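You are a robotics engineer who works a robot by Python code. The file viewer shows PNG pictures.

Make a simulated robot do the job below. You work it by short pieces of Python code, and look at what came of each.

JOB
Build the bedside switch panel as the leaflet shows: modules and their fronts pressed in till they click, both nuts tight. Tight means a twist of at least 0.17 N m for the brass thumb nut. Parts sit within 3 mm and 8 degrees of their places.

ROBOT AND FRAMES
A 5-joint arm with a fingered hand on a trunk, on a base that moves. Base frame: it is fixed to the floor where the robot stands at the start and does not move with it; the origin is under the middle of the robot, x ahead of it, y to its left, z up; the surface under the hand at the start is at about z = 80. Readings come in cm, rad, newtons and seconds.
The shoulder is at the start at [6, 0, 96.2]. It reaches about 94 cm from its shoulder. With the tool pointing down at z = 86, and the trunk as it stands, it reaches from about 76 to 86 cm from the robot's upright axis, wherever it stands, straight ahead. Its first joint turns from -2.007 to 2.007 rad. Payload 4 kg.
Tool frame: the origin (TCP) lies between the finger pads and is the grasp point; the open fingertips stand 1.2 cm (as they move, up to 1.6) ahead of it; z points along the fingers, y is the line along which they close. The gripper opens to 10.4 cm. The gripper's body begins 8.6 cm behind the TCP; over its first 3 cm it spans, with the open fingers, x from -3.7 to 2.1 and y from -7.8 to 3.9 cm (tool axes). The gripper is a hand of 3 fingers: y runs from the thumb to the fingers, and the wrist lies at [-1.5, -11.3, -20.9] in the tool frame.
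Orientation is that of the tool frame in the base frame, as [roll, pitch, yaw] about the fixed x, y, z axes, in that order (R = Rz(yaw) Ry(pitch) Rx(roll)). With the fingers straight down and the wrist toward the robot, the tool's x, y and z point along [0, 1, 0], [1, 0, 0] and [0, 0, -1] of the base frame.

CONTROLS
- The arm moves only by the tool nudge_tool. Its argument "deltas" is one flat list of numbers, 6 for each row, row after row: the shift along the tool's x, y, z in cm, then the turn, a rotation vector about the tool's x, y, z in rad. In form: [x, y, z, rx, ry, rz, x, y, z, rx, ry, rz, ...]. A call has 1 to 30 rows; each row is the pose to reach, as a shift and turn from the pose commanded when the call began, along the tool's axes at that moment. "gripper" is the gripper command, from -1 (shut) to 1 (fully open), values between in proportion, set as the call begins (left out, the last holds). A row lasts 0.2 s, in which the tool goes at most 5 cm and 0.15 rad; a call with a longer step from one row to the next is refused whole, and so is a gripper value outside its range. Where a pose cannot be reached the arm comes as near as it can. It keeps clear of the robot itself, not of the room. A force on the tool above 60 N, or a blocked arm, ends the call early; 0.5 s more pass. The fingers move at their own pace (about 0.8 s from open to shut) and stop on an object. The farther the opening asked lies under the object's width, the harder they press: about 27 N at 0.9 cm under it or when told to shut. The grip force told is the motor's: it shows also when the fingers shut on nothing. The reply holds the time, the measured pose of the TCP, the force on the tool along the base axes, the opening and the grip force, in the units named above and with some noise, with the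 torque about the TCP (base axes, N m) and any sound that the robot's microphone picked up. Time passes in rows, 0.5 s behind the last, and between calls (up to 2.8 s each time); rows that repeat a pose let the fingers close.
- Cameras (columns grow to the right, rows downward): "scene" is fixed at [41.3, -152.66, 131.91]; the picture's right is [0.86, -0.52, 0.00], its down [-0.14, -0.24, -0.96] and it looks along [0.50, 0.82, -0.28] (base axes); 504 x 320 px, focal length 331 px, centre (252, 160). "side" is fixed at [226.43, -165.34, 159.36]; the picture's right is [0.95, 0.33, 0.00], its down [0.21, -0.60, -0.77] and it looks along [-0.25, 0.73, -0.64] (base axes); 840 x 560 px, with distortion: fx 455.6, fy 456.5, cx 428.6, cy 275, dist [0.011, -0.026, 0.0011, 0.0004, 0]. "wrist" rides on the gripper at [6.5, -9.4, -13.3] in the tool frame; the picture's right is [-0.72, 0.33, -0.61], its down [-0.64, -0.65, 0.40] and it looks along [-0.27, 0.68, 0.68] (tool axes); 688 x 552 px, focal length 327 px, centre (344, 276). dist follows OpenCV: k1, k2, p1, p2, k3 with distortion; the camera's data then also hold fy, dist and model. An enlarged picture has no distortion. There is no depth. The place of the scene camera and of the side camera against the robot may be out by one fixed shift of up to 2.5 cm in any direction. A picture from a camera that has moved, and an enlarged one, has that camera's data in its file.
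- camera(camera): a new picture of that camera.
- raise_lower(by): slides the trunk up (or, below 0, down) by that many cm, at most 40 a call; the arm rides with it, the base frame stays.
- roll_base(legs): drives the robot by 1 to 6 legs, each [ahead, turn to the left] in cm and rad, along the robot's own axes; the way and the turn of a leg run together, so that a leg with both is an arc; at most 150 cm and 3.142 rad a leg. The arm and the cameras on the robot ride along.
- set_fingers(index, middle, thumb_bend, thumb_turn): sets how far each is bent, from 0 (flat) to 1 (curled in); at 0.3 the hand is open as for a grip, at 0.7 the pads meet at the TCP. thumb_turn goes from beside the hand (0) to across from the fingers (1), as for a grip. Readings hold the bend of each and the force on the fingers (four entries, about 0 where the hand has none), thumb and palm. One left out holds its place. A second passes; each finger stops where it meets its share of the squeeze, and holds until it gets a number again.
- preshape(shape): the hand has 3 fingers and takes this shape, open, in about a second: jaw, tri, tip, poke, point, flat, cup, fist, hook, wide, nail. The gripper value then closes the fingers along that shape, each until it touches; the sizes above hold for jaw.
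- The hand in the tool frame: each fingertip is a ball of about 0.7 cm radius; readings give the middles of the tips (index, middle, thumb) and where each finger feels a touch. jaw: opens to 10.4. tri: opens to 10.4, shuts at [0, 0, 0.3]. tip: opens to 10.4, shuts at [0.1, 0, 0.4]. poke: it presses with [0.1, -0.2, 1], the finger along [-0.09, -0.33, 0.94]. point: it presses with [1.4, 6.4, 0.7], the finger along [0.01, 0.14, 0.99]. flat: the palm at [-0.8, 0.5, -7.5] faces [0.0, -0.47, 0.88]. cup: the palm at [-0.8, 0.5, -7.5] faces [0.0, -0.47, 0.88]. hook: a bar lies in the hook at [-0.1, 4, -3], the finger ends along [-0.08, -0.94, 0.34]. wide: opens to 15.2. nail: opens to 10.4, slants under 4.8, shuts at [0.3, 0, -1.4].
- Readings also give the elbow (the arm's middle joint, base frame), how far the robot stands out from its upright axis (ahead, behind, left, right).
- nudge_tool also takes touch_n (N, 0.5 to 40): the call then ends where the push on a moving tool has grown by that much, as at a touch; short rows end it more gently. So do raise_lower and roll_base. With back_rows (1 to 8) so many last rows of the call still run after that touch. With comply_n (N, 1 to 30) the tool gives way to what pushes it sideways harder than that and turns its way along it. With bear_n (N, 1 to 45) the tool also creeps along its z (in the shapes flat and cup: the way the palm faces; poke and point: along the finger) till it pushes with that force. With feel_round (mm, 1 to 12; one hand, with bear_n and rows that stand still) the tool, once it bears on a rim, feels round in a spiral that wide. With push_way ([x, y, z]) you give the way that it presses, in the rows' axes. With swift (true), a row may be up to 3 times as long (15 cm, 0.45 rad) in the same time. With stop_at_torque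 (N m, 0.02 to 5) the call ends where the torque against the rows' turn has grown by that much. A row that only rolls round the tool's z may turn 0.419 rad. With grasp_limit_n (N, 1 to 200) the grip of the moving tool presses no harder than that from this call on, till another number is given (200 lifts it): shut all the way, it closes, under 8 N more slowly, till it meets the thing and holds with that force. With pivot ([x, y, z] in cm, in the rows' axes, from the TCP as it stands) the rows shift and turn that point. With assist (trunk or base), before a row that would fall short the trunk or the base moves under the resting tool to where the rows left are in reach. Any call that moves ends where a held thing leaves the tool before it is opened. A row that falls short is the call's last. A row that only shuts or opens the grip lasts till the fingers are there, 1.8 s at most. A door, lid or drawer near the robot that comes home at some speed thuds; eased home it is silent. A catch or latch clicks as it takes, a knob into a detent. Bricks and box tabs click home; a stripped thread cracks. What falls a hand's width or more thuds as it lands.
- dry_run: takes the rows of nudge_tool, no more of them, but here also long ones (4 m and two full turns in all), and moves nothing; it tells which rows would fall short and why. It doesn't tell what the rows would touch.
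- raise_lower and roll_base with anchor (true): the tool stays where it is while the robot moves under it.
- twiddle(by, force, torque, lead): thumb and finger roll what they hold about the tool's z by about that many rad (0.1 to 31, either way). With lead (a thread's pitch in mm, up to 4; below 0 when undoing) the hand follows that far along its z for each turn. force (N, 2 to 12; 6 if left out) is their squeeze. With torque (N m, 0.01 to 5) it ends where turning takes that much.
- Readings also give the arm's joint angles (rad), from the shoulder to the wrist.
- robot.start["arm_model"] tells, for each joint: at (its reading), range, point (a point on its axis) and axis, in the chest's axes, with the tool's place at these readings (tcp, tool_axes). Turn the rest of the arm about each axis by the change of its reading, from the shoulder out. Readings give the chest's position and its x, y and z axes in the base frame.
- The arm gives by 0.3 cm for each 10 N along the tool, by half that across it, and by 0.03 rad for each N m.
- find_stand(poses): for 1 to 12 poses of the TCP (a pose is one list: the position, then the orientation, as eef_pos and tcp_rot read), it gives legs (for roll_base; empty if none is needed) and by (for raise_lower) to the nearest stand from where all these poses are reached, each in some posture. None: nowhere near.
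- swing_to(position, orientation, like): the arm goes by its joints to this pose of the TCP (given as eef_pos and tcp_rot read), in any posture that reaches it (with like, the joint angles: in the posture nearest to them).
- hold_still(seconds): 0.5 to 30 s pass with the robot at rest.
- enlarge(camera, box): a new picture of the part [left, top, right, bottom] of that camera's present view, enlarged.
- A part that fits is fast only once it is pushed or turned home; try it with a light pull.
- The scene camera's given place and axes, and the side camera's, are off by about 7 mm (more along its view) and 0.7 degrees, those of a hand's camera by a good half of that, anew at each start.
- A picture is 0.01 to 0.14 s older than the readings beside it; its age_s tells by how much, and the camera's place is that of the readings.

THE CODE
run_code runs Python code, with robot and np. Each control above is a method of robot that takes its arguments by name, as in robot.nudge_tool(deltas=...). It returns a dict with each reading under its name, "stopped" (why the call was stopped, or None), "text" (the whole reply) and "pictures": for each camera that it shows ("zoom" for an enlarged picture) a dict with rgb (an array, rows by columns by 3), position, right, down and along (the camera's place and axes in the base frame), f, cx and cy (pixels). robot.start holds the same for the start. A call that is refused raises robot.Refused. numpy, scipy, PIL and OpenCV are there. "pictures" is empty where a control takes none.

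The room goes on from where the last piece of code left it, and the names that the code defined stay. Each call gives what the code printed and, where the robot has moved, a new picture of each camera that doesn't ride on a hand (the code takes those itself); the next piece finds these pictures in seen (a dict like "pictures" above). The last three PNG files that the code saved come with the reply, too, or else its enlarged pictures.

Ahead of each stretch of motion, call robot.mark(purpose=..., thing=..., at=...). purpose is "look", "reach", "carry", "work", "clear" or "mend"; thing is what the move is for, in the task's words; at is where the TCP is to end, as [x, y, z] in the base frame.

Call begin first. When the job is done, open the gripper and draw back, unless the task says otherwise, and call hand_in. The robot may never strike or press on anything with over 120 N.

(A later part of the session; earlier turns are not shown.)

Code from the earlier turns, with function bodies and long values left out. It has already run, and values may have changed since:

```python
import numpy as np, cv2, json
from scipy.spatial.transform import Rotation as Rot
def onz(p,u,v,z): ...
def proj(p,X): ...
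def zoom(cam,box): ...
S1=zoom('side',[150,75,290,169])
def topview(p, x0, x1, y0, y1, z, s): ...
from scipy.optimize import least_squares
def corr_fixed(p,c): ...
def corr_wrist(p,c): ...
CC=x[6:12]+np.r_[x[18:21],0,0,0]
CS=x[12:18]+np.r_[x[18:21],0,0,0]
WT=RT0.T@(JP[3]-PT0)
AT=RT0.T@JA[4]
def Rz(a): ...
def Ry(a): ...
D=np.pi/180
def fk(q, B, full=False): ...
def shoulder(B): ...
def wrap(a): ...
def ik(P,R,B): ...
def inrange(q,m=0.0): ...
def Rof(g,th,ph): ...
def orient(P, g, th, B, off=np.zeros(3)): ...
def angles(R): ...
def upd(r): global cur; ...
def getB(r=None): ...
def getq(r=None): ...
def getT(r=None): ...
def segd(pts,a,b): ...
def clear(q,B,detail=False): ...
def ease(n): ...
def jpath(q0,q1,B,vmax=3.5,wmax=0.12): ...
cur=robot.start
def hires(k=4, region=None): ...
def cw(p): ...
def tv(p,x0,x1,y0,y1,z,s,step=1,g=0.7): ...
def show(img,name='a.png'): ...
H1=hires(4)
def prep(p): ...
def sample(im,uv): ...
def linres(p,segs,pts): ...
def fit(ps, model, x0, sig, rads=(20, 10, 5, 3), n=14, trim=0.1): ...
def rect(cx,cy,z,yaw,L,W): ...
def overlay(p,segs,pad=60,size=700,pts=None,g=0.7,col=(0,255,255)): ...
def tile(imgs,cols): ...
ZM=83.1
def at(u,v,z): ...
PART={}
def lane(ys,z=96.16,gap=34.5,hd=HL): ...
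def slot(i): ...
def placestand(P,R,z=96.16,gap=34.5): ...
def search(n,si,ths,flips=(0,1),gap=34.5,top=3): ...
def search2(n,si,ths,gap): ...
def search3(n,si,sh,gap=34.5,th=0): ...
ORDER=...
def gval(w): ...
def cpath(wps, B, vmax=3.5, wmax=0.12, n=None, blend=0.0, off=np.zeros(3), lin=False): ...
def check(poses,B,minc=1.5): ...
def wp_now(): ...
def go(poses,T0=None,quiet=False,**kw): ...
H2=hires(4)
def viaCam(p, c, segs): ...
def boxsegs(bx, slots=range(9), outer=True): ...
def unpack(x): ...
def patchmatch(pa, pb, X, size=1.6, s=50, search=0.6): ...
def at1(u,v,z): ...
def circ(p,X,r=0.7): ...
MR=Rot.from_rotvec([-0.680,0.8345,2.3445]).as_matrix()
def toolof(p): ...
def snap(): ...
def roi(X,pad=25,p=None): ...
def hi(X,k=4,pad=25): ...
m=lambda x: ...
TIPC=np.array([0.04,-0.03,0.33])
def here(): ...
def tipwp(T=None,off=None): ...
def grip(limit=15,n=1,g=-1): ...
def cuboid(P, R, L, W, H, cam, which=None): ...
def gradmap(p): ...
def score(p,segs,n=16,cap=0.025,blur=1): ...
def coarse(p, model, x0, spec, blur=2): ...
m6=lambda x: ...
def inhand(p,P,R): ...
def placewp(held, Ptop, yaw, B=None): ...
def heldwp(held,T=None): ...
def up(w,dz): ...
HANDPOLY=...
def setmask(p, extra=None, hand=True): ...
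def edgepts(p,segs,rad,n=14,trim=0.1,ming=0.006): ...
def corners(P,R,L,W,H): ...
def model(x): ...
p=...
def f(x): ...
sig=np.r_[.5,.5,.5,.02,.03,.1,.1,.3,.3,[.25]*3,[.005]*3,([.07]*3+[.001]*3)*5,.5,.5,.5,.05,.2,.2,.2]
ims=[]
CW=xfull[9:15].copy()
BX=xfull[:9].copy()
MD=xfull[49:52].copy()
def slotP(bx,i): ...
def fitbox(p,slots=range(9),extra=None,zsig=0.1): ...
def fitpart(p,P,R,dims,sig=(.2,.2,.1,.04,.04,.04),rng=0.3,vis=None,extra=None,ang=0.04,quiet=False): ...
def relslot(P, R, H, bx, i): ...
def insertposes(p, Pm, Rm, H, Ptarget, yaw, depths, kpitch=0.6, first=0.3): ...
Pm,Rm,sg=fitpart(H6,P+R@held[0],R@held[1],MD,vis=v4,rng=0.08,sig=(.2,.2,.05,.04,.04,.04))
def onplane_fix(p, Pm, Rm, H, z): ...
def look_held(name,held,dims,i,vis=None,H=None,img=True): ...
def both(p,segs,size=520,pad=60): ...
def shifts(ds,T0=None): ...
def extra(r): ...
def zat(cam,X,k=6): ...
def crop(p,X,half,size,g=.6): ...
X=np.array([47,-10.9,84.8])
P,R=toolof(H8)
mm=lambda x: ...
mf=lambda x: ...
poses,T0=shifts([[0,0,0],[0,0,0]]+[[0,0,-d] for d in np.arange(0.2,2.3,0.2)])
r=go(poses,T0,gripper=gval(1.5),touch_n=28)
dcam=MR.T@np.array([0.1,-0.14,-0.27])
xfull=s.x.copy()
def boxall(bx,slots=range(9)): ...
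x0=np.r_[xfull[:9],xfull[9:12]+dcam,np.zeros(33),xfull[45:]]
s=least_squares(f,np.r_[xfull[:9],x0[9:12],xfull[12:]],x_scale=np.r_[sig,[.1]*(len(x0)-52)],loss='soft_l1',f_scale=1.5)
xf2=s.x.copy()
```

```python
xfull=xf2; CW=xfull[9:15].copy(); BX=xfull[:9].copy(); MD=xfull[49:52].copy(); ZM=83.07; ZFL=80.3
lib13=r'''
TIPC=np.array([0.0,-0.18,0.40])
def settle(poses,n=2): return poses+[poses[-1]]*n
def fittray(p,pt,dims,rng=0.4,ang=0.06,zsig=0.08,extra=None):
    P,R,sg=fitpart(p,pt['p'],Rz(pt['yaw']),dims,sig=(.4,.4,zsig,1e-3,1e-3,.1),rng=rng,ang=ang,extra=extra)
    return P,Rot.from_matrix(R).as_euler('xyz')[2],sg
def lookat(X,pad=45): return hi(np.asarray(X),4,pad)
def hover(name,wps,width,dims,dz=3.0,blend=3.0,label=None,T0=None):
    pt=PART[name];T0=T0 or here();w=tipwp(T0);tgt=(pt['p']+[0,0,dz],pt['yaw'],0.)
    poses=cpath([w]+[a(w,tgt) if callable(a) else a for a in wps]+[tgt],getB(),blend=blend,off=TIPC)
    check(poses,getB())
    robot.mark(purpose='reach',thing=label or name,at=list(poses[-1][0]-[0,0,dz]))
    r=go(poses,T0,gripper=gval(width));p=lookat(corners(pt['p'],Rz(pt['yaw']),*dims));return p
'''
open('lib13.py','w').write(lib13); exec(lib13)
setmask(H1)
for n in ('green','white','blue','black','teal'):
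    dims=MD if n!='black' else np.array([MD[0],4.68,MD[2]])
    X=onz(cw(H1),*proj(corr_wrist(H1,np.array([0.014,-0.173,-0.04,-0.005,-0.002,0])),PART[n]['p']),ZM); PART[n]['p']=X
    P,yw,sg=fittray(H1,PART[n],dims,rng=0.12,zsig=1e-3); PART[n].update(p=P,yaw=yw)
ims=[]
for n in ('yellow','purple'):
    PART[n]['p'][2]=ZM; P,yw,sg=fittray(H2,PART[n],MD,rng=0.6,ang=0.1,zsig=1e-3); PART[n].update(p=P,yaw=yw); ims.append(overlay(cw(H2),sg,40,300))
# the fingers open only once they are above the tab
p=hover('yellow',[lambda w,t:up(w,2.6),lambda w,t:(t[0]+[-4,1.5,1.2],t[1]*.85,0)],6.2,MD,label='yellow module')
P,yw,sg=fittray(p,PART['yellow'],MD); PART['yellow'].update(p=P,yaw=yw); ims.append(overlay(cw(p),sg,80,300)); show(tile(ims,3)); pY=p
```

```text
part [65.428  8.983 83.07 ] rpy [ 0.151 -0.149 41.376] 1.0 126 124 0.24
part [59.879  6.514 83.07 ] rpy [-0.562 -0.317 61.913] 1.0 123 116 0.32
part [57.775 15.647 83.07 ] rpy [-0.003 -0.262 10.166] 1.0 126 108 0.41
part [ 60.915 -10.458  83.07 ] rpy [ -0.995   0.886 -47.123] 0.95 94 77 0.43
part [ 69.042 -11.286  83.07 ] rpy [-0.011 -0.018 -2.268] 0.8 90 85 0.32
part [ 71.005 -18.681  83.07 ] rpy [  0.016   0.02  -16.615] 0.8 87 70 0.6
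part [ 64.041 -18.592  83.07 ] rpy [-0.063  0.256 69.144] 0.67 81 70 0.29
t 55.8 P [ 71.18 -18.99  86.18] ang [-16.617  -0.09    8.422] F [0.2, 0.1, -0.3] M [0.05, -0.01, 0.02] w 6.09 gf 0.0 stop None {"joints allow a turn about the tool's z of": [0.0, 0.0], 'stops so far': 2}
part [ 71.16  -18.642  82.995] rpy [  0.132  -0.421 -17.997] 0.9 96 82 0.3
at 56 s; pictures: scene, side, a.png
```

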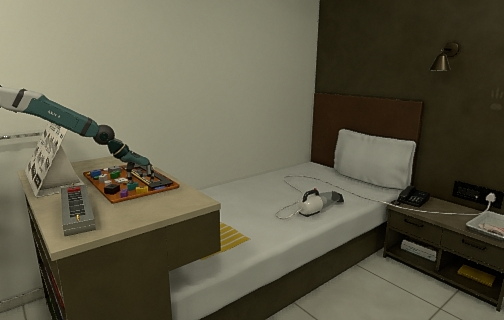

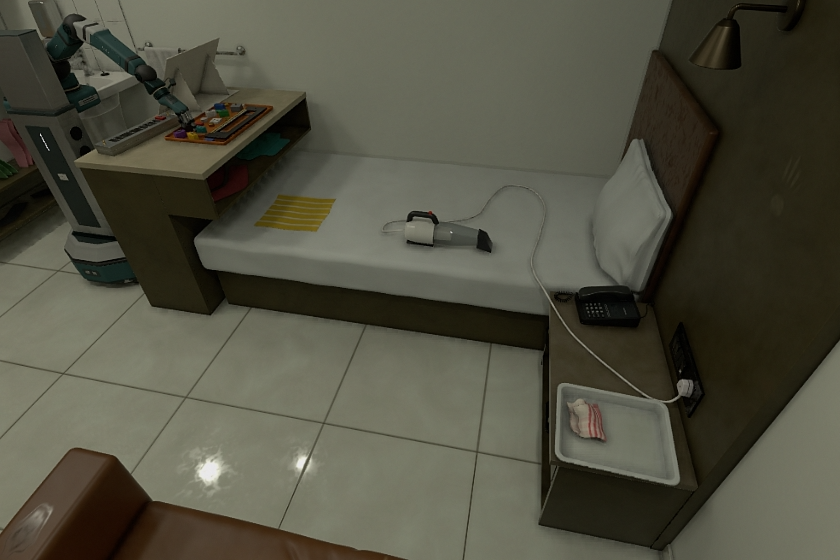

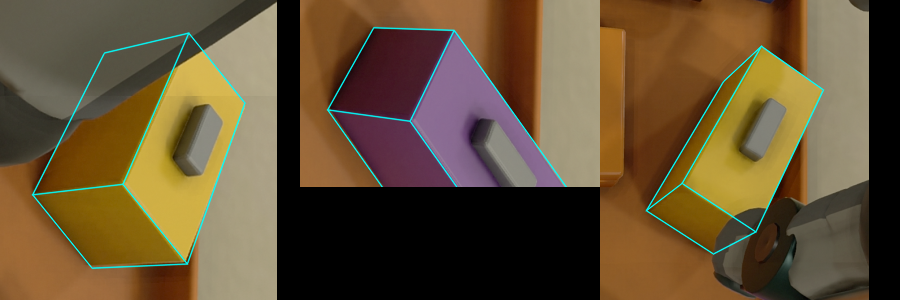

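```python
lib14=r'''
def descend(p,P,yaw,depth=0.55,n=4,lateral=0.0):
    T0=toolof(p);w=tipwp(T0);B=getB();ph=angles(T0[1])[2];_,ph0=orient(w[0],w[1],w[2],B,TIPC)
    tgt=(np.array(P)-[0,0,depth]+Rz(yaw)@[0,lateral,0],yaw,0.)
    poses=cpath([w,up(tgt,(w[0][2]-tgt[0][2])*0.6),tgt],B,n=n,blend=1.0,off=TIPC)
    poses=[(Pp,R@Ry(ph-ph0)) for Pp,R in poses]
    return poses,T0
def graspfit(P,yaw,dims,name=None):
    p=lookat(corners(P,Rz(yaw),*dims));Pt,Rt=toolof(p)
    mid=Pt+Rt@TIPC;ax=Rz(yaw)[:,0];P0=np.array(P)+ax*((mid-P)@ax)
    Pm,Rm,sg=fitpart(p,P0,Rz(yaw),dims,sig=(.2,.2,.08,.03,.03,.04),rng=0.24);h=inhand(p,Pm,Rm)
    print('in hand',h[0],'touch',cur.get('touch'));return h,p,sg
def lanex(yc,gap=34.7): return 31.2-gap/np.cos(7.5*D)-0.1317*yc
def standfor(held,Ptop,yaw,B=None):
    # travel along the present heading so that the held part is upright at its place
    B=getB() if B is None else B;R=Rz(yaw)@held[1].T;W=np.array(Ptop)-R@held[0]+R@WT;a=R@AT;S=shoulder(B);h=np.array([np.cos(B[3]),np.sin(B[3])])
    v=(W-S)[:2];return float((v[0]*a[1]-v[1]*a[0])/(h[0]*a[1]-h[1]*a[0]))
def moved(B,legs):
    B=np.array(B,float)
    for s,t in legs:
        if abs(t)<1e-6: B[:2]+=s*np.array([np.cos(B[3]),np.sin(B[3])])
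        else: B[:2]+=s/t*np.array([np.sin(B[3]+t)-np.sin(B[3]),np.cos(B[3])-np.cos(B[3]+t)]);B[3]+=t
    return B
def sweep(q,B,legs):
    c=99;lo=[]
    for i,(s,t) in enumerate(legs):
        for u in np.linspace(0,1,12): c=min(c,clear(q,moved(B,list(legs[:i])+[[s*u,t*u]])))
    return c
def drive(legs,minc=2.0,**kw):
    B=getB();c=sweep(getq(),B,legs);assert c>=minc,('leaflet in the drive',c);E=moved(B,legs)
    r=upd(robot.roll_base(legs=[[float(a),float(b)] for a,b in legs],**kw));Bn=getB()
    print('base',Bn[:2],round(Bn[3]/D,2),'planned',E[:2],round(E[3]/D,2),'off lane',round(Bn[0]-lanex(Bn[1]),2),'stop',r['stopped'],r.get('heard'));return r
'''
open('lib14.py','w').write(lib14); exec(lib14)
pt=PART['yellow']; poses,T0=descend(pY,pt['p'],pt['yaw'])
robot.mark(purpose='reach',thing='yellow module',at=list(poses[-1][0]))
go(poses,T0); grip(15)
held,p,sg=graspfit(pt['p'],pt['yaw'],MD); show(both(p,sg,380))
s=standfor(held,slotP(BX,2)+[0,0,3],BX[3]); print('travel',s,moved(getB(),[[s,0]]))
```

```text
t 57.1 P [ 71.18 -18.75  82.95] ang [-17.907   0.09    9.454] F [0.2, -0.6, -0.6] M [0.03, 0.01, -0.02] w 6.09 gf 0.1 stop None {"joints allow a turn about the tool's z of": [0.0, 0.0], 'stops so far': 2}
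t 58.4 P [ 71.17 -18.7   82.98] ang [-17.792   0.09    9.454] F [-0.3, 0.2, -0.1] M [-0.03, 0.02, 0.0] w 3.95 gf 15.3 stop None {'mean force': [0.08, 0.04, 0.06], 'touch': [[-0.02, 2.2, 0.4], None, [0.05, -2.18, 0.29]], "joints allow a turn about the tool's z of": [0.0, 0.0], 'stops so far': 2}
[[0.05, 2.62, 0.43], [-0.87, -0.35, -4.93], [0.05, -2.81, 0.27]] [9.6, 0.0, 0.0, 0.1, 9.8, 0.1]
part [ 71.218 -18.647  82.937] rpy [  0.347   3.448 -18.347] 0.79 56 53 0.2
in hand [-0.026  0.043 -0.003] touch [[-0.02, 2.2, 0.4], None, [0.05, -2.18, 0.29]]
travel -12.402962434176324 [  0.22  -32.448 104.13    1.695]
at 58 s; pictures: scene, side, a.png
```

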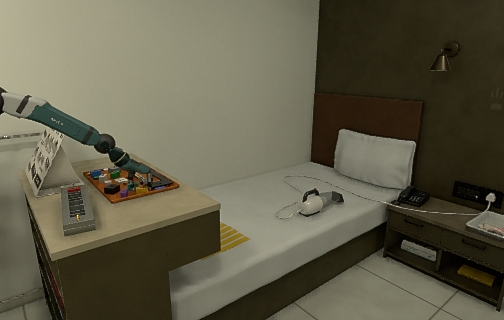

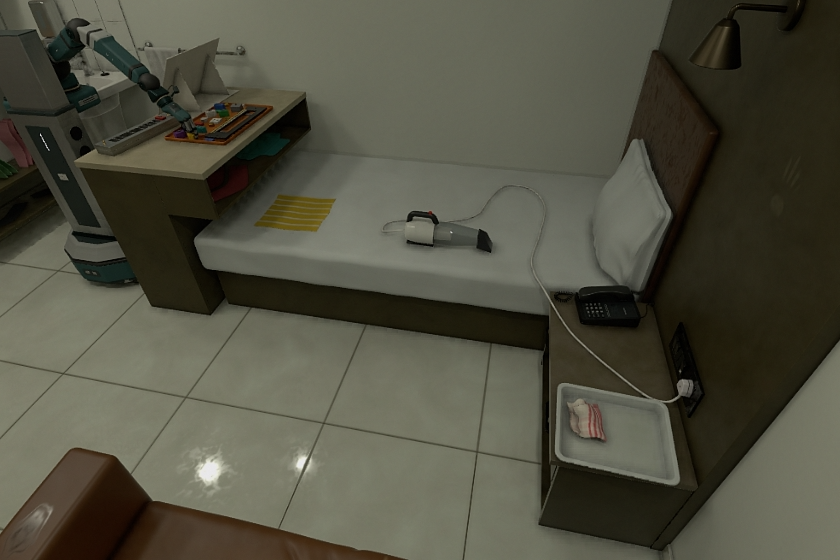

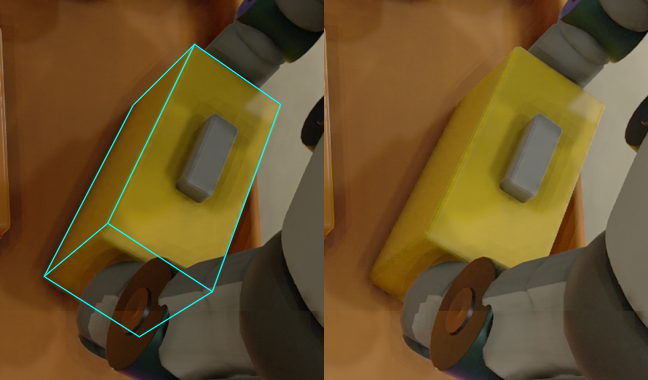

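```python
lib15=r'''
def setmask(p,extra=None,hand=True):
    k=p['f']/327.3;o=np.array([p['cx']-344*k,p['cy']-276*k]);m=np.zeros(p['rgb'].shape[:2],np.uint8);q=cw(p)
    if hand:
        cv2.fillPoly(m,[(HANDPOLY*k+o).astype(np.int32)],1)
        rd=p.get('reading',robot.start);P,R=toolof(p);tp=np.array(rd['fingertips']);cam=np.array(q['position'])
        def ball(c,r):
            X=P+R@np.array(c);return proj(q,np.array(circ(q,X,r))[:,0])
        def caps(a,ra,b,rb): cv2.fillConvexPoly(m,cv2.convexHull(np.vstack([ball(a,ra),ball(b,rb)]).astype(np.int32)),1)
        t=tp[2];j=np.array([t[0],t[1]*0.72-1.45,t[2]-2.0]);caps(t,.88,j,.95);caps(j+[.45,0,0],.9,j-[.45,0,0],.9);caps(j,.9,[0,-4.4,-5.2],1.0)
        if not p.get('held'):
            for t in tp[:2]:
                if t[2]>-2: caps(t,.75,[t[0],t[1]*.55+2.6,-4],1.0)
    for X in extra or []: cv2.fillConvexPoly(m,cv2.convexHull(proj(q,np.asarray(X).reshape(-1,3)).astype(np.int32)),1)
    p['_mask']=cv2.dilate(m,np.ones((7,7),np.uint8)) if extra else m
    return p
def fitpart(p,P,R,dims,sig=(.2,.2,.1,.04,.04,.04),rng=0.3,vis=None,extra=None,ang=0.04,quiet=False,rads=(7,4,3)):
    prep(p);p['held']=bool(p['reading'].get('grasp_force',0)>2);setmask(p,extra);q=cw(p)
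    vis=vis or cuboid(P,R,*dims,np.array(q['position']))[1]
    m=lambda x:cuboid(x[:3],Rot.from_rotvec(x[3:6]).as_matrix()@R,*dims,None,vis)[0]
    x=np.r_[P,0,0,0];sc=0
    if rng: x,sc=coarse(q,m,x,{0:(rng,.04),1:(rng,.04),5:(ang,.02)})
    x,inf=fit(q,m,x,np.array(sig)*0.4,rads=rads,n=20,trim=.05);R2=Rot.from_rotvec(x[3:6]).as_matrix()@R;p['held']=False;p['_pts']=inf['pts'][0]
    if not quiet: print('part',x[:3],'rpy',Rot.from_matrix(R2).as_euler('xyz',degrees=True),round(sc,2),inf['n'],inf['inl'],inf['med'])
    return x[:3],R2,m(x)
'''
open('lib15.py','w').write(lib15); exec(lib15)
held,p,sg=graspfit(pt['p'],pt['yaw'],MD)
p['held']=True; setmask(p); pm=dict(cw(p)); pm['rgb']=np.where(p['_mask'][...,None]>0,p['rgb']//2+np.array([0,0,60],np.uint8),p['rgb'])
show(overlay(pm,sg,90,700,pts=p['_pts']))
```

```text
part [ 71.141 -18.599  82.992] rpy [  0.11    2.423 -18.274] 0.8 125 113 0.41
in hand [ 0.005 -0.045 -0.054] touch [[-0.02, 2.2, 0.4], None, [0.05, -2.18, 0.29]]
at 58 s; pictures: a.png
```

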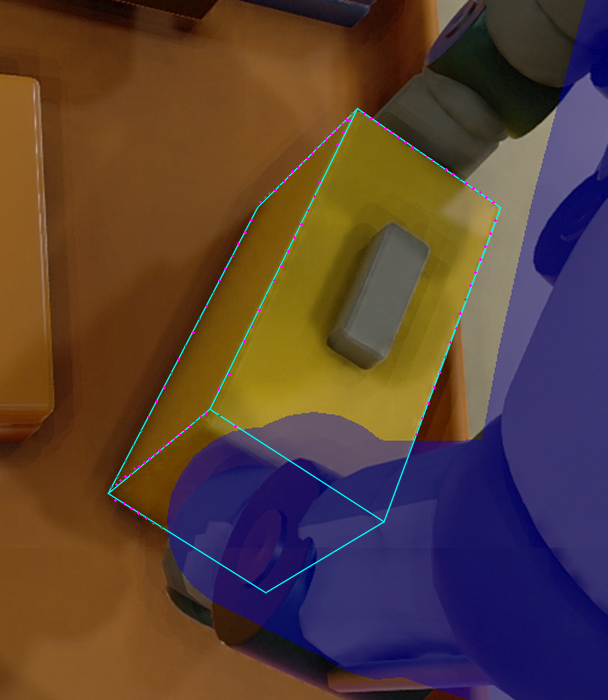

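```python
lib15=lib15.replace("t=tp[2];j=np.array([t[0],t[1]*0.72-1.45,t[2]-2.0]);caps(t,.88,j,.95);caps(j+[.45,0,0],.9,j-[.45,0,0],.9);caps(j,.9,[0,-4.4,-5.2],1.0)",
"t=tp[2]+[-.05,-.12,.08];j=np.array([t[0]-.12,t[1]*0.72-1.55,t[2]-1.95]);caps(t,.85,j,.8);caps(j+[.45,0,0],.78,j-[.45,0,0],.78);caps(j,.8,[-.15,-4.55,-5.2],.95)")
open('lib15.py','w').write(lib15); exec(lib15)
held,p,sg=graspfit(pt['p'],pt['yaw'],MD); ims=[overlay(cw(p),sg,40,380,pts=p['_pts'])]
lib16=r'''
def lift(held,dz=5.0,shift=(0,0),n=None):
    T0=here();w=heldwp(held,T0);e=(w[0]+[shift[0],shift[1],dz],w[1],w[2])
    poses=cpath([w,up(w,dz*0.8),e],getB(),blend=1.5,off=held[0],vmax=2.6,n=n);return go(poses,T0,quiet=True)
def carry(held,Ptop,yaw,mids=(),vmax=3.2):
    T0=here();w=heldwp(held,T0);w1,dt=placewp(held,Ptop,yaw);print('tilt left',round(dt,2))
    poses=settle(cpath([w]+[m(w,w1) for m in mids]+[w1],getB(),blend=3.0,off=held[0],vmax=vmax))
    return go(poses,T0)
def look_held(held,dims,i,img=True,slots=None,extra=()):
    p=hires(4,[120,200,560,552]);P,R=toolof(p)
    Pm,Rm,sg=fitpart(p,P+R@held[0],R@held[1],dims,rng=0.08,ang=0.02,sig=(.2,.2,.06,.04,.03,.04));print('in hand',inhand(p,Pm,Rm)[0])
    ex=[corners(Pm,Rm,*dims)]+[corners(slotP(BX,j)+[0,0,1.05],Rz(BX[3]),4.5,4.7 if j in(5,6) else 2.2,1.05) for j in DONE]+list(extra)
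    bx=fitbox(p,extra=ex);e,rp=relslot(Pm,Rm,dims[2],bx,i)
    return p,Pm,Rm,bx,sg
'''
open('lib16.py','w').write(lib16); exec(lib16); DONE=[0]
Pt=slotP(BX,2)+[0,0,MD[2]+0.6]
robot.mark(purpose='carry',thing='yellow module',at=list(Pt))
lift(held,5.0,(-2,0))
s=standfor(held,Pt,BX[3]); drive([[s,0]])
carry(held,Pt,BX[3],[lambda w,w1:(w1[0]+[2.5,-1.2,1.6],w1[1],w1[2])])
p,Pm,Rm,bx,sg=look_held(held,MD,2); ims.append(overlay(cw(p),sg+boxsegs(bx,[2]),50,380)); show(tile(ims,2))
```

```text
part [ 71.055 -18.575  83.001] rpy [  0.197  -0.065 -17.858] 0.78 127 102 0.36
in hand [ 0.003 -0.135 -0.063] touch [[-0.02, 2.2, 0.4], None, [0.05, -2.18, 0.29]]
base [  0.32 -33.29] 97.09 planned [  0.305 -33.059] 97.09 off lane -0.26 stop None None
tilt left 0.2
t 64.3 P [ 46.87 -15.73  87.22] ang [-1.607  0.26   9.454] F [0.4, -0.4, -0.9] M [0.04, 0.0, -0.02] w 3.74 gf 15.0 stop None {'mean force': [0.26, 0.16, -0.03], 'touch': [[0.13, 2.03, 0.45], None, [0.14, -2.39, 0.35]], "joints allow a turn about the tool's z of": [0.0, 0.0], 'stops so far': 2}
part [ 46.674 -15.663  87.315] rpy [ 0.365  0.147 -1.959] 0.81 133 122 0.38
in hand [ 0.098 -0.137 -0.051]
box [ 46.89  -10.784  84.054] -1.66 0.6 253 230 0.26
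bottom against slot [-0.081  0.132  0.493] rpy [ 0.365  0.147 -0.299]
at 64 s; pictures: scene, side, a.png
```

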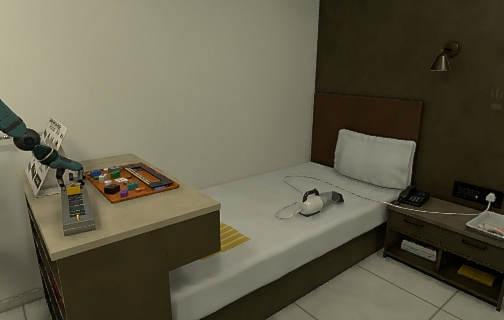

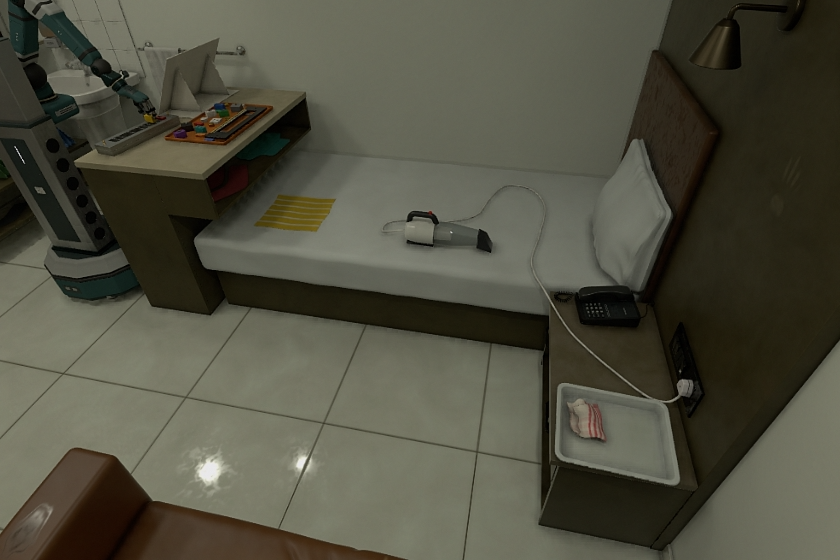

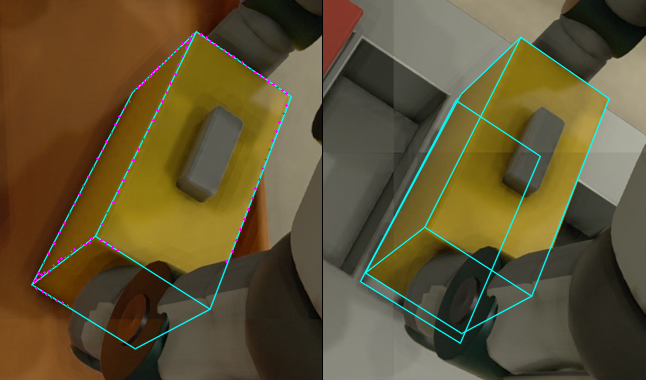

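```python
lib17=r'''
def insert(p,Pm,Rm,bx,i,H,bias=(0,0),h0=None):
    tgt=slotP(bx,i)+Rz(bx[3])@[bias[0],bias[1],0];hb=(Pm-Rm[:,2]*H)[2]-bx[2]
    h1=max(0.1,min(hb-0.1,0.35))
    poses,T0=insertposes(p,Pm,Rm,H,tgt,bx[3],[h1,h1*0.6]+list(np.arange(0.05,-1.42,-0.18)),kpitch=0.6)
    z0=here()[0][2];r=go(poses,T0,touch_n=4);depth=z0-here()[0][2]-hb;print('depth',round(depth,2));return depth
def press(rise=2.0,wopen=5.3,wpress=1.5,travel=2.3,force=28,dxy=(0,0)):
    poses,T0=shifts([[0,0,0],[0,0,0.15*rise],[dxy[0]*.3,dxy[1]*.3,0.65*rise],[dxy[0],dxy[1],rise]]);go(poses,T0,gripper=gval(wopen),grasp_limit_n=200,quiet=True)
    poses,T0=shifts([[0,0,0],[0,0,0]]+[[0,0,-d] for d in np.arange(0.2,travel+.01,0.2)])
    r=go(poses,T0,gripper=gval(wpress),touch_n=force);return r.get('heard')
def side2(X,half=70,size=330): return tile([crop(zat('scene',X),X,half,size),crop(zat('side',X),X,half,size)],2)
'''
open('lib17.py','w').write(lib17); exec(lib17)
d=insert(p,Pm,Rm,bx,2,MD[2])
if d>0.8:
    robot.mark(purpose='work',thing='yellow module',at=list(slotP(BX,2)+[0,0,2.2]))
    print('heard',press()); show(side2(slotP(BX,2)+[0,0,1]))
else:
    p,Pm,Rm,bx,sg=look_held(held,MD,2); show(both(p,sg+boxsegs(bx,[2])))
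```

```text
t 67.3 P [ 46.96 -15.8   85.39] ang [-1.282 -0.203  9.167] F [-0.7, -0.2, 1.3] M [-0.03, -0.04, -0.01] w 3.74 gf 14.9 stop stopped in row 11: the force on the tool changed by as much as was asked; the commanded pose now lies on the row's line, as far along as the tool got {'touch': [[0.08, 2.05, 0.39], None, [0.06, -2.4, 0.32]], "joints allow a turn about the tool's z of": [0.0, 0.0], 'stops so far': 2, 'stopped in row 11': "the force on the tool changed by as much as was asked; the commanded pose now lies on the row's line, as far along as the tool got"}
depth 1.32
t 72.9 P [ 47.   -15.77  86.13] ang [-1.206 -0.09   9.167] F [-5.3, 0.0, 20.8] M [-0.07, 0.26, -0.01] w 1.55 gf 4.6 stop None {'touch': [[0.1, 0.57, 0.61], None, [-0.37, -1.03, 0.93]], "joints allow a turn about the tool's z of": [0.0, 0.0], 'heard': 'snap', 'stops so far': 2}
heard snap
at 73 s; pictures: scene, side, a.png
```

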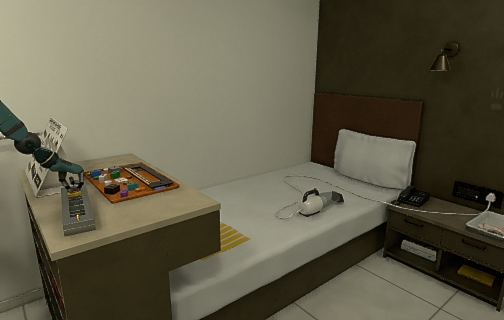

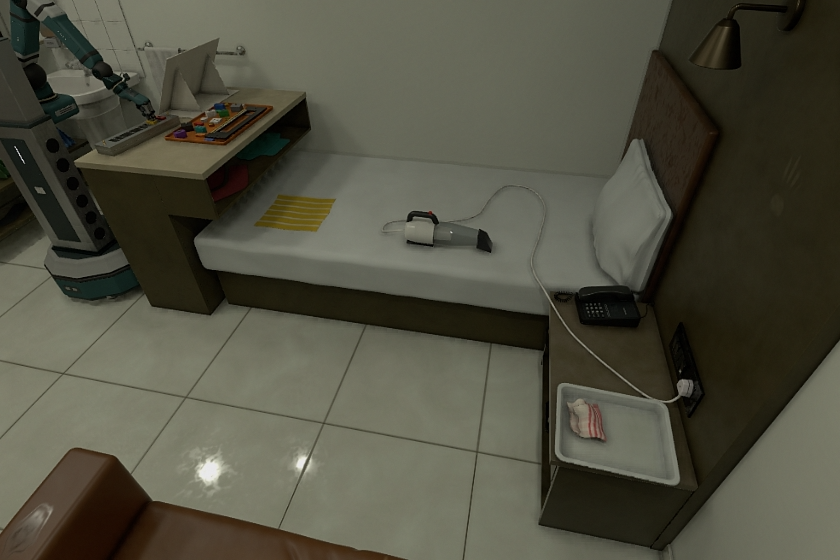

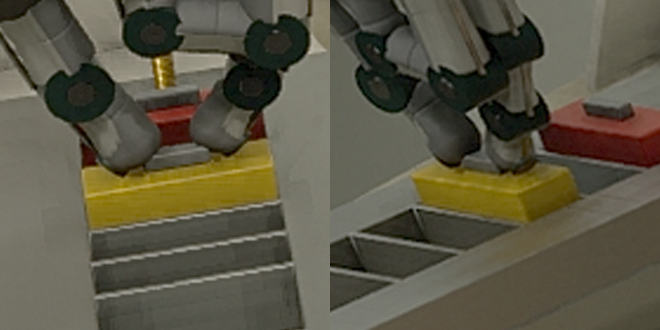

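```python
DONE.append(2)
lib18=r'''
def meas():
    Pc,Rc=toolof(snap());Pe,Re=getT();Pf,Rf=fk(getq(),getB())
    return (Pc+Pe+Pf)/3,Rot.from_matrix([Rc,Re,Rf]).mean().as_matrix()
def here():
    # the commanded pose: the measured one less what the arm gives under load
    P,R=meas();F=np.array(cur['contact_force'],float)
    if np.linalg.norm(F)>3.5:
        Ft=R.T@F;P=P-R@(Ft*[.015,.015,.03]);R=Rot.from_rotvec(-0.03*np.array(cur['moment'])).as_matrix()@R
    return P,R
CORNER=np.array([38.2,-50.0]);HD=97.5*D
def track(s,gap=34.7,z=104.1):
    # the base's way along the desk and round its corner; s = 0 at the corner, positive toward the wall
    n=np.array([-np.sin(HD),np.cos(HD)]);t=np.array([np.cos(HD),np.sin(HD)]);C=np.array([31.2+.1317*50,-50.])
    if s>=0: c=C+gap*n+s*t;return np.array([c[0],c[1],z,HD])
    a=min(-s/gap,np.pi/2);c=C+gap*np.array([-np.sin(HD+a),np.cos(HD+a)])-max(0,-s-gap*np.pi/2)*np.array([np.cos(HD+a),np.sin(HD+a)]);return np.array([c[0],c[1],z,HD+a])
def options(P,yaw,Pplace,yawp,ss=np.arange(-70,52,2.)):
    out=[]
    for s in ss:
        B1=track(s);R,ph=orient(P,yaw,0,B1,TIPC)
        if R is None or abs(ph)>24*D: continue
        q=ik(P-R@TIPC,R,B1);qh=ik(P-R@TIPC+[0,0,5],R,B1)
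        if q is None or qh is None or not inrange(np.r_[0,q[1:]]): continue
        R2=Rof(yawp,0,ph);s2=30+standfor((TIPC,R2.T@Rz(yawp)),Pplace,yawp,track(30));B2=track(s2);q2=ik(Pplace-R2@TIPC,R2,B2)
        out.append((int(s),round(ph/D),round(float(q[0]/D)),round(float(q[2]),2),round(float(min(clear(q,B1),clear(qh,B1))),1),round(s2),round(float(q2[0]/D)),round(float(clear(q2,B2)),1)))
    return out
def tracks(B=None):
    B=getB() if B is None else B;ss=np.arange(-90,70,.1);return float(ss[np.argmin([np.linalg.norm(track(s)[:2]-B[:2]) for s in ss])])
'''
open('lib18.py','w').write(lib18); exec(lib18)
print('now at s',tracks()); sh=np.array([0.1305,-0.9914,0])*20.5
for n,si in ORDER:
    if n in('red','yellow'): continue
    o=[a for a in options(PART[n]['p']+sh-[0,0,.5],PART[n]['yaw'],slotP(BX,si)+[0,0,1.5],BX[3]) if a[4]>2.5 and a[7]>2.5 and a[2]<120 and a[6]<122]
    print(n.ljust(8),o[0] if o else None,o[len(o)//2] if o else None,o[-1] if o else None)
```

```text
now at s 21.499999999993662
green    (-62, 23, 119, 1.15, 19.3, 9, 72, 11.7) (-2, -8, 70, 0.95, 11.8, 46, 110, 4.4) (12, -16, 77, 1.31, 10.2, 57, 120, 2.8)
white    (-70, 13, 109, 1.41, 20.1, 15, 82, 13.8) (-42, -2, 107, 0.72, 17.6, 33, 101, 10.1) (-14, -17, 80, 1.08, 15.5, 53, 121, 6.4)
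blue     (-6, 24, 69, 1.19, 5.2, 2, 71, 18.8) (2, 19, 64, 1.39, 3.9, 7, 76, 17.5) (10, 14, 70, 1.51, 2.6, 12, 82, 16.2)
grey     (-2, 6, 68, 0.35, 8.7, 17, 91, 17.8) (20, -5, 79, 1.14, 6.9, 30, 106, 15.1) (40, -17, 94, 1.28, 2.7, 46, 120, 12.2)
black    (38, 23, 117, 1.57, 23.4, -6, 81, 27.1) (40, 22, 119, 1.51, 23.2, -4, 80, 26.7) (40, 22, 119, 1.51, 23.2, -4, 80, 26.7)
teal     (-18, 23, 102, 1.32, 32.1, -9, 87, 30.7) (16, 1, 98, 1.29, 26.9, 14, 97, 25.1) (48, -16, 119, 0.43, 16.5, 35, 119, 20.9)
purple   (-70, 0, 118, 2.29, 40.9, 12, 99, 27.2) (-70, 0, 118, 2.29, 40.9, 12, 99, 27.2) (-70, 0, 118, 2.29, 40.9, 12, 99, 27.2)
fred     (-8, 23, 86, 1.56, 23.1, 12, 72, 9.5) (18, 5, 94, 1.63, 18.6, 32, 93, 5.4) (42, -9, 113, 1.38, 15.4, 50, 111, 2.7)
fgreen   (-40, 23, 104, 0.68, 12.8, 10, 72, 11.6) (-6, 3, 71, 1.13, 8.1, 31, 95, 7.0) (28, -17, 86, 1.71, 3.5, 58, 120, 2.7)
fyellow  (-12, 0, 72, 0.35, 2.6, 32, 99, 8.4) (-12, 0, 72, 0.35, 2.6, 32, 99, 8.4) (-12, 0, 72, 0.35, 2.6, 32, 99, 8.4)
fwhite   (2, 23, 65, 0.79, 8.3, 5, 72, 16.3) (18, 13, 76, 1.12, 7.4, 15, 82, 13.8) (34, 4, 87, 1.23, 2.6, 26, 94, 11.5)
fblue    (-28, 14, 118, 0.91, 42.0, 11, 81, 16.4) (-8, 4, 99, 0.39, 39.3, 23, 94, 13.7) (10, -6, 98, 0.38, 35.6, 35, 106, 11.4)
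fsock    (-28, 23, 102, 0.97, 22.5, -6, 81, 27.1) (6, 3, 80, 1.28, 17.4, 16, 96, 21.8) (40, -18, 105, 1.26, 12.9, 41, 121, 16.8)
forange  (-34, 13, 119, 1.29, 36.9, -2, 85, 30.6) (-6, -3, 93, 1.06, 32.9, 16, 103, 26.5) (20, -18, 102, 1.11, 29.4, 35, 121, 22.8)
at 73 s; pictures: none, as the robot has not moved
```

```python
T0=here(); w=tipwp(T0); tg=(np.array([72.1,-19.1,85.2]),7.5*D,0.)
poses=cpath([w,up(w,3.0),(tg[0]+[-5,0.5,1.8],tg[1],0),tg],getB(),blend=3,off=TIPC)
robot.mark(purpose='reach',thing='tray',at=[72.1,-19.1,81.6])
go(poses,T0,gripper=gval(5.4)); print(cur['fingertips'])
pT=hires(4,[60,100,560,552])
img=tv(cw(pT),60,84,-25,-11,81.35,42,1)
P,R=toolof(pT)
for t in (cur['fingertips'][0],cur['fingertips'][2]):
    X=P+R@np.array(t); cv2.circle(img,(int((-11-X[1])*42),int((84-X[0])*42)),int(.8*42),(0,255,0),1); print(X)
show(img)
```

```text
t 76.0 P [ 72.11 -19.17  85.16] ang [ 7.327  0.664 -1.604] F [0.5, 0.1, 0.1] M [0.01, -0.01, 0.02] w 5.35 gf 0.1 stop None {"joints allow a turn about the tool's z of": [0.0, 0.0], 'stops so far': 2}
[[-0.02, 3.49, 0.4], [-0.74, -0.22, -4.81], [-0.04, -3.45, 0.28]]
[ 75.593 -18.856  84.609]
[ 68.714 -19.759  84.819]
at 76 s; pictures: scene, side, a.png
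```

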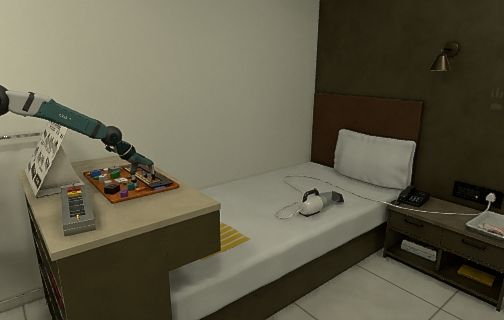

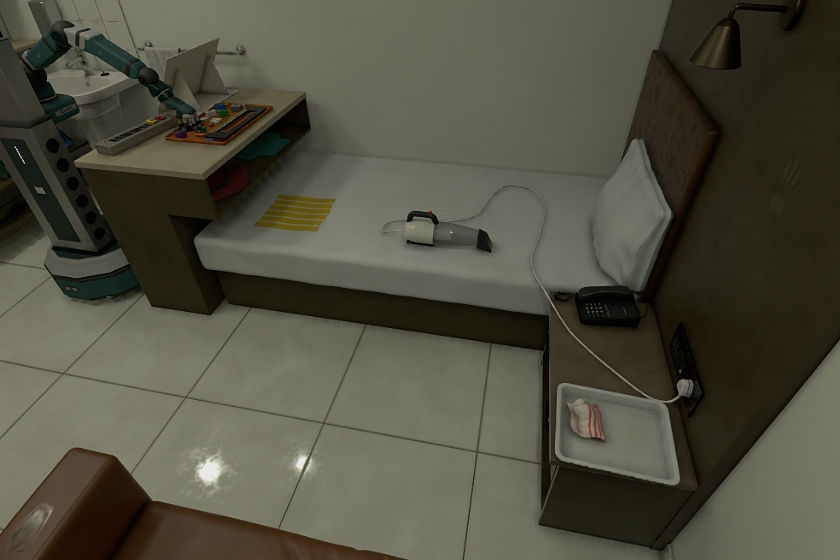

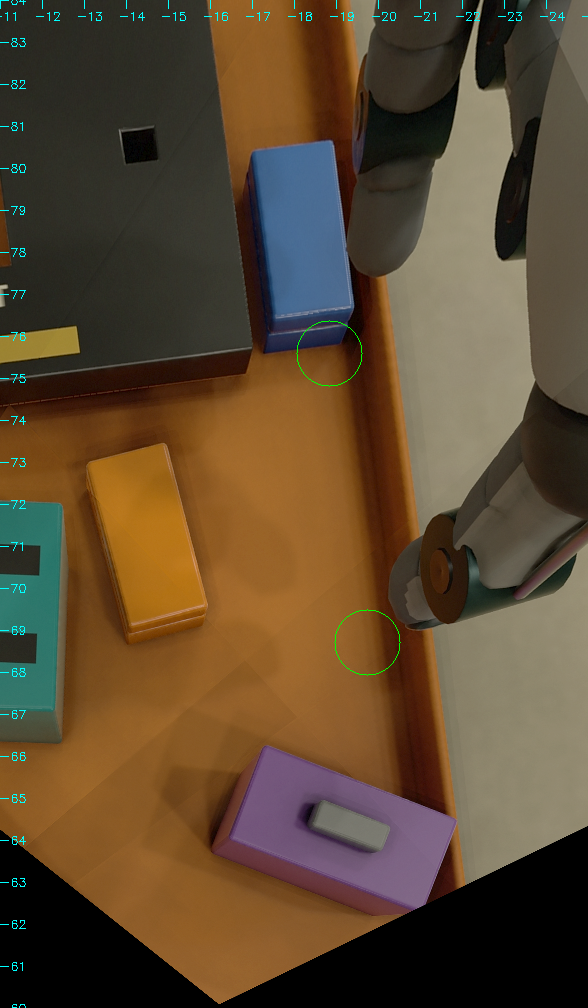

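```python
T0=toolof(pT); w=tipwp(T0); tg=(np.array([71.0,-19.1,82.0]),7.5*D,0.)
poses=cpath([w,up(tg,1.8),tg],getB(),n=4,blend=1,off=TIPC)+cpath([tg,up(tg,-1.35)],getB(),n=8,off=TIPC,lin=True)
robot.mark(purpose='reach',thing='tray',at=[71.1,-19.1,81.5])
r=go(poses,T0,touch_n=2.5); print(r.get('touch'),meas()[0])
tdir=np.array([0.1305,-0.9914,0])
if r['stopped'] and meas()[0][2]<81.8:
    poses,T0=shifts([[0,0,0.15]]+[tdir*d+[0,0,0.15] for d in np.arange(0.4,3.01,0.4)])
    robot.mark(purpose='work',thing='tray',at=list(poses[-1][0]))
    r=go(poses,T0,touch_n=12); print(r.get('touch'),r['finger forces'],meas()[0]-T0[0])
show(side2(np.array([72,-21,81.5]),110,420))
```

```text
t 79.3 P [ 71.22 -18.97  81.54] ang [ 7.574  0.023 -1.604] F [-0.6, 0.1, 0.2] M [0.01, -0.01, -0.01] w 5.35 gf 0.0 stop stopped in row 12: the force on the tool changed by as much as was asked; the commanded pose now lies on the row's line, as far along as the tool got {'touch': [[0.34, 3.74, 1.09], None, None], "joints allow a turn about the tool's z of": [0.0, 0.0], 'stops so far': 2, 'stopped in row 12': "the force on the tool changed by as much as was asked; the commanded pose now lies on the row's line, as far along as the tool got"}
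[[0.34, 3.74, 1.09], None, None] [ 71.231 -18.949  81.575]
t 81.3 P [ 71.49 -21.68  81.69] ang [ 7.577 -0.034 -3.094] F [-1.1, 2.0, 0.4] M [-0.01, 0.01, -0.04] w 5.42 gf 0.1 stop None {'touch': [[-0.6, 3.36, 0.41], None, [-0.6, -3.41, 0.13]], "joints allow a turn about the tool's z of": [0.0, 0.0], 'stops so far': 2}
[[-0.6, 3.36, 0.41], None, [-0.6, -3.41, 0.13]] [0.5, 0.0, 0.0, 0.0, 1.7, 0.0] [ 0.319 -2.728  0.1  ]
at 81 s; pictures: scene, side, a.png
```

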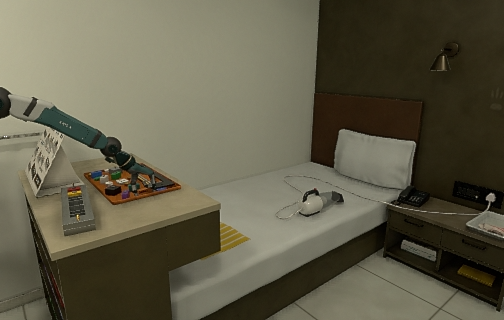

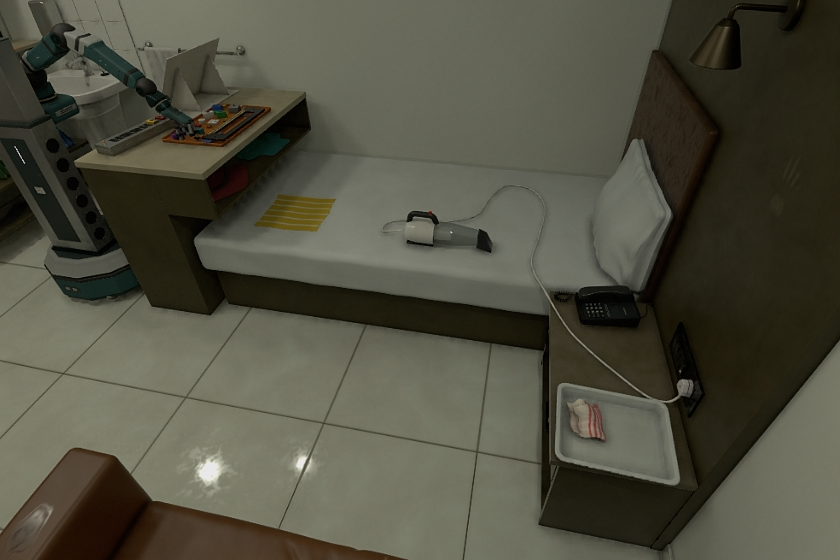

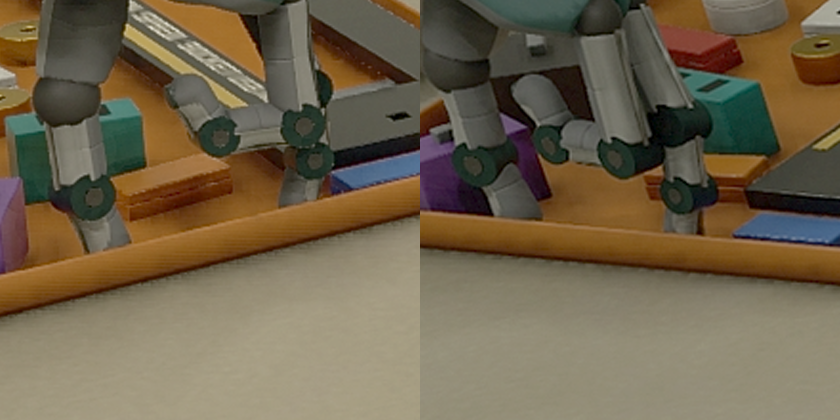

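```python
T0=here(); w=tipwp(T0); e=(w[0]+tdir*18.7,w[1],w[2])
poses=cpath([w,e],getB(),n=20,off=TIPC)
robot.mark(purpose='work',thing='tray',at=list(poses[-1][0]))
r=go(poses,T0); print(r.get('touch'),r['finger forces'])
T0=here(); w=tipwp(T0); e=(w[0]-tdir*1.5+[-1,0,6.5],w[1],w[2])
poses=cpath([w,(w[0]-tdir*0.4+[0,0,2],w[1],w[2]),e],getB(),blend=1,off=TIPC,vmax=2.6)
robot.mark(purpose='clear',thing='tray',at=list(poses[-1][0]))
r=go(poses,T0)
S3=corr_fixed(zoom('side',[125,85,265,179]),CS); C3=corr_fixed(zoom('scene',[90,165,216,245]),CC)
show(tv(S3,52,92,-48,4,81.35,17,5,.6),'a.png')
```

```text
t 85.4 P [ 74.07 -39.95  81.73] ang [  7.697  -0.033 -13.751] F [0.3, 2.8, 1.1] M [0.01, -0.04, 0.11] w 5.41 gf 0.0 stop None {'touch': [[-0.51, 3.59, 1.12], None, None], "joints allow a turn about the tool's z of": [0.0, 0.0], 'stops so far': 2}
[[-0.51, 3.59, 1.12], None, None] [2.6, 0.0, 0.0, 0.0, 0.0, 0.1]
t 86.8 P [ 72.84 -38.65  88.37] ang [  7.754  -0.033 -13.235] F [0.5, 0.8, 0.2] M [0.0, 0.02, 0.01] w 5.41 gf 0.2 stop None {"joints allow a turn about the tool's z of": [0.0, 0.0], 'stops so far': 2}
at 87 s; pictures: scene, side, a.png
```

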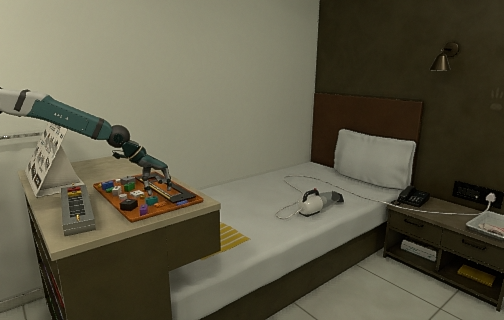

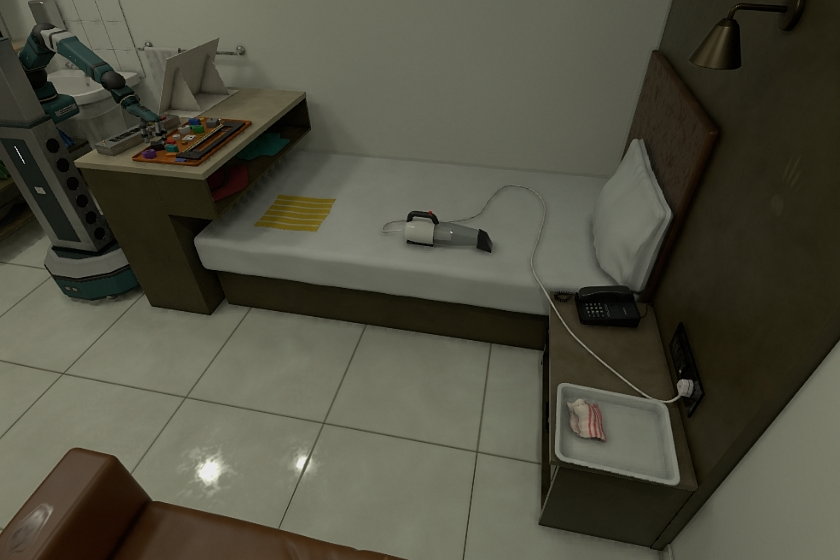

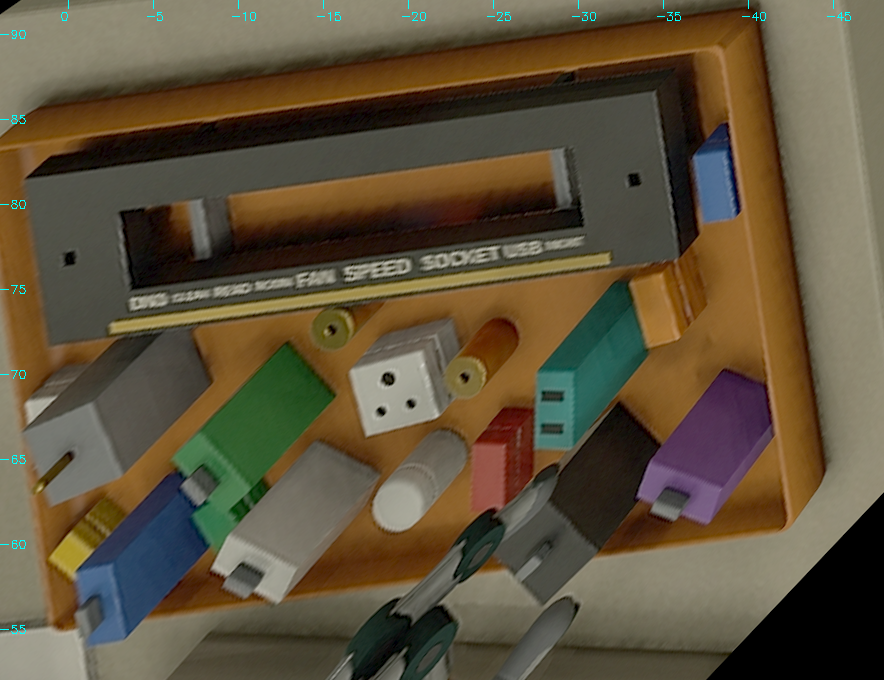

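```python
s1=corr_fixed(S1,CS); A=[];Bm=[]
for X in ([75.6,19.0,81.35],[79.3,-13.0,81.35],[66.6,1.1,81.35],[74,3,81.35],[70.6,4.5,81.35]):
    X=np.array(X);a=cv2.cvtColor(topview(s1,X[0]-2,X[0]+2,X[1]-2,X[1]+2,81.35,20),cv2.COLOR_RGB2GRAY);Y=X+[2.5,-20.3,0]
    b=cv2.cvtColor(topview(S3,Y[0]-4,Y[0]+4,Y[1]-4,Y[1]+4,81.35,20),cv2.COLOR_RGB2GRAY);m_=cv2.matchTemplate(b,a,cv2.TM_CCOEFF_NORMED);j,i=np.unravel_index(m_.argmax(),m_.shape)
    print(round(float(m_.max()),2),Y[:2]-X[:2]+[-(j-40)/20,-(i-40)/20])
    if m_.max()>0.6: A.append(X[:2]);Bm.append(Y[:2]+[-(j-40)/20,-(i-40)/20])
A=np.array(A);Bm=np.array(Bm);a=A-A.mean(0);b=Bm-Bm.mean(0);rot=np.arctan2((a[:,0]*b[:,1]-a[:,1]*b[:,0]).sum(),(a*b).sum());print('turn',rot/D,'shift',Bm.mean(0)-A.mean(0))
def traymove(X): return Rz(rot)@(np.array(X,float)-np.r_[A.mean(0),0])+np.r_[Bm.mean(0),0]
PART['fblue'].update(p=np.array([78.45,-18.15,81.4]),yaw=7*D);PART['forange'].update(p=np.array([71.35,-14.5,81.4]),yaw=14.5*D)
PART['grey']['p'][2]=ZM
for n in('fred','fgreen','fsock','fwhite','fyellow'): PART[n]['p'][2]=81.4
PART['knob']=dict(p=np.array([61.05,0.1,81.9]),yaw=0);PART['nut1']=dict(p=np.array([70.65,4.6,81.35]),yaw=0);PART['nut2']=dict(p=np.array([67.85,-3.3,81.35]),yaw=0)
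TRAY0=np.array([[58.8,-22.57,81.35],[87.03,-18.8,81.35],[81.3,24.58,81.35],[53.2,20.69,81.35]]);TRAY1=np.array([traymove(X) for X in TRAY0])
for n in PART:
    if n not in('red','yellow'): PART[n]['p']=traymove(PART[n]['p']);PART[n]['yaw']+=rot
lib19=r'''
def legs_to(Bt,B=None):
    # one or two arcs from B to the pose Bt (both backward or both forward)
    B=getB() if B is None else B
    d=Bt[:2]-B[:2];h=np.array([np.cos((B[3]+Bt[3])/2),np.sin((B[3]+Bt[3])/2)]);L=float(d@h);dt=wrap(Bt[3]-B[3])
    for ch in ([[L,0]],[[L,dt]]):
        E=moved(B,ch)
        if np.linalg.norm(E[:2]-Bt[:2])<0.7 and abs(wrap(E[3]-Bt[3]))<1.2*D: return ch
    def f(x):
        E=moved(B,[[x[0],x[2]],[x[1],dt-x[2]]]);return np.r_[E[:2]-Bt[:2],1e-3*(x[0]-x[1])]
    x=least_squares(f,[L/2,L/2,dt/2+1e-3]).x;return [[x[0],x[2]],[x[1],dt-x[2]]]
def deskgap(B,legs):
    t=np.array([np.cos(HD),np.sin(HD)]);n=np.array([-np.sin(HD),np.cos(HD)]);C=np.array([31.4+.1317*50,-50.]);g=99
    for i,(s,tt) in enumerate(legs):
        for u in np.linspace(0,1,15):
            v=moved(B,list(legs[:i])+[[s*u,tt*u]])[:2]-C;g=min(g,np.hypot(max(v@n,0),max(-(v@t),0)))
    return round(float(g),1)
'''
open('lib19.py','w').write(lib19); exec(lib19)
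pt=PART['green']; print(pt, getB(), options(pt['p']-[0,0,.5],pt['yaw'],slotP(BX,1)+[0,0,1.5],BX[3],np.arange(-8,5,2.)))
```

```text
0.95 [  1.95 -19.7 ]
0.93 [  2.4 -19.7]
0.97 [  2.15 -19.7 ]
0.98 [  2.2  -19.75]
0.96 [  2.15 -19.65]
turn 0.6563944732944894 shift [  2.17 -19.7 ]
{'p': array([ 67.529, -10.806,  83.07 ]), 'yaw': np.float64(0.7335994909984302), 'L': np.float64(4.400762876540199), 'W': np.float64(2.157527099712452)} [  0.51  -33.1   104.08    1.694] [(-8, -5, 76, 0.69, 11.8, 43, 106, 5.0), (-6, -6, 74, 0.79, 11.6, 44, 108, 4.8), (-4, -7, 72, 0.88, 11.4, 45, 109, 4.6), (-2, -8, 70, 0.97, 11.2, 46, 110, 4.4), (0, -9, 68, 1.05, 10.9, 48, 111, 4.2), (2, -10, 69, 1.11, 10.7, 49, 113, 3.9), (4, -12, 70, 1.16, 10.5, 51, 114, 3.7)]
at 87 s; pictures: none, as the robot has not moved
```

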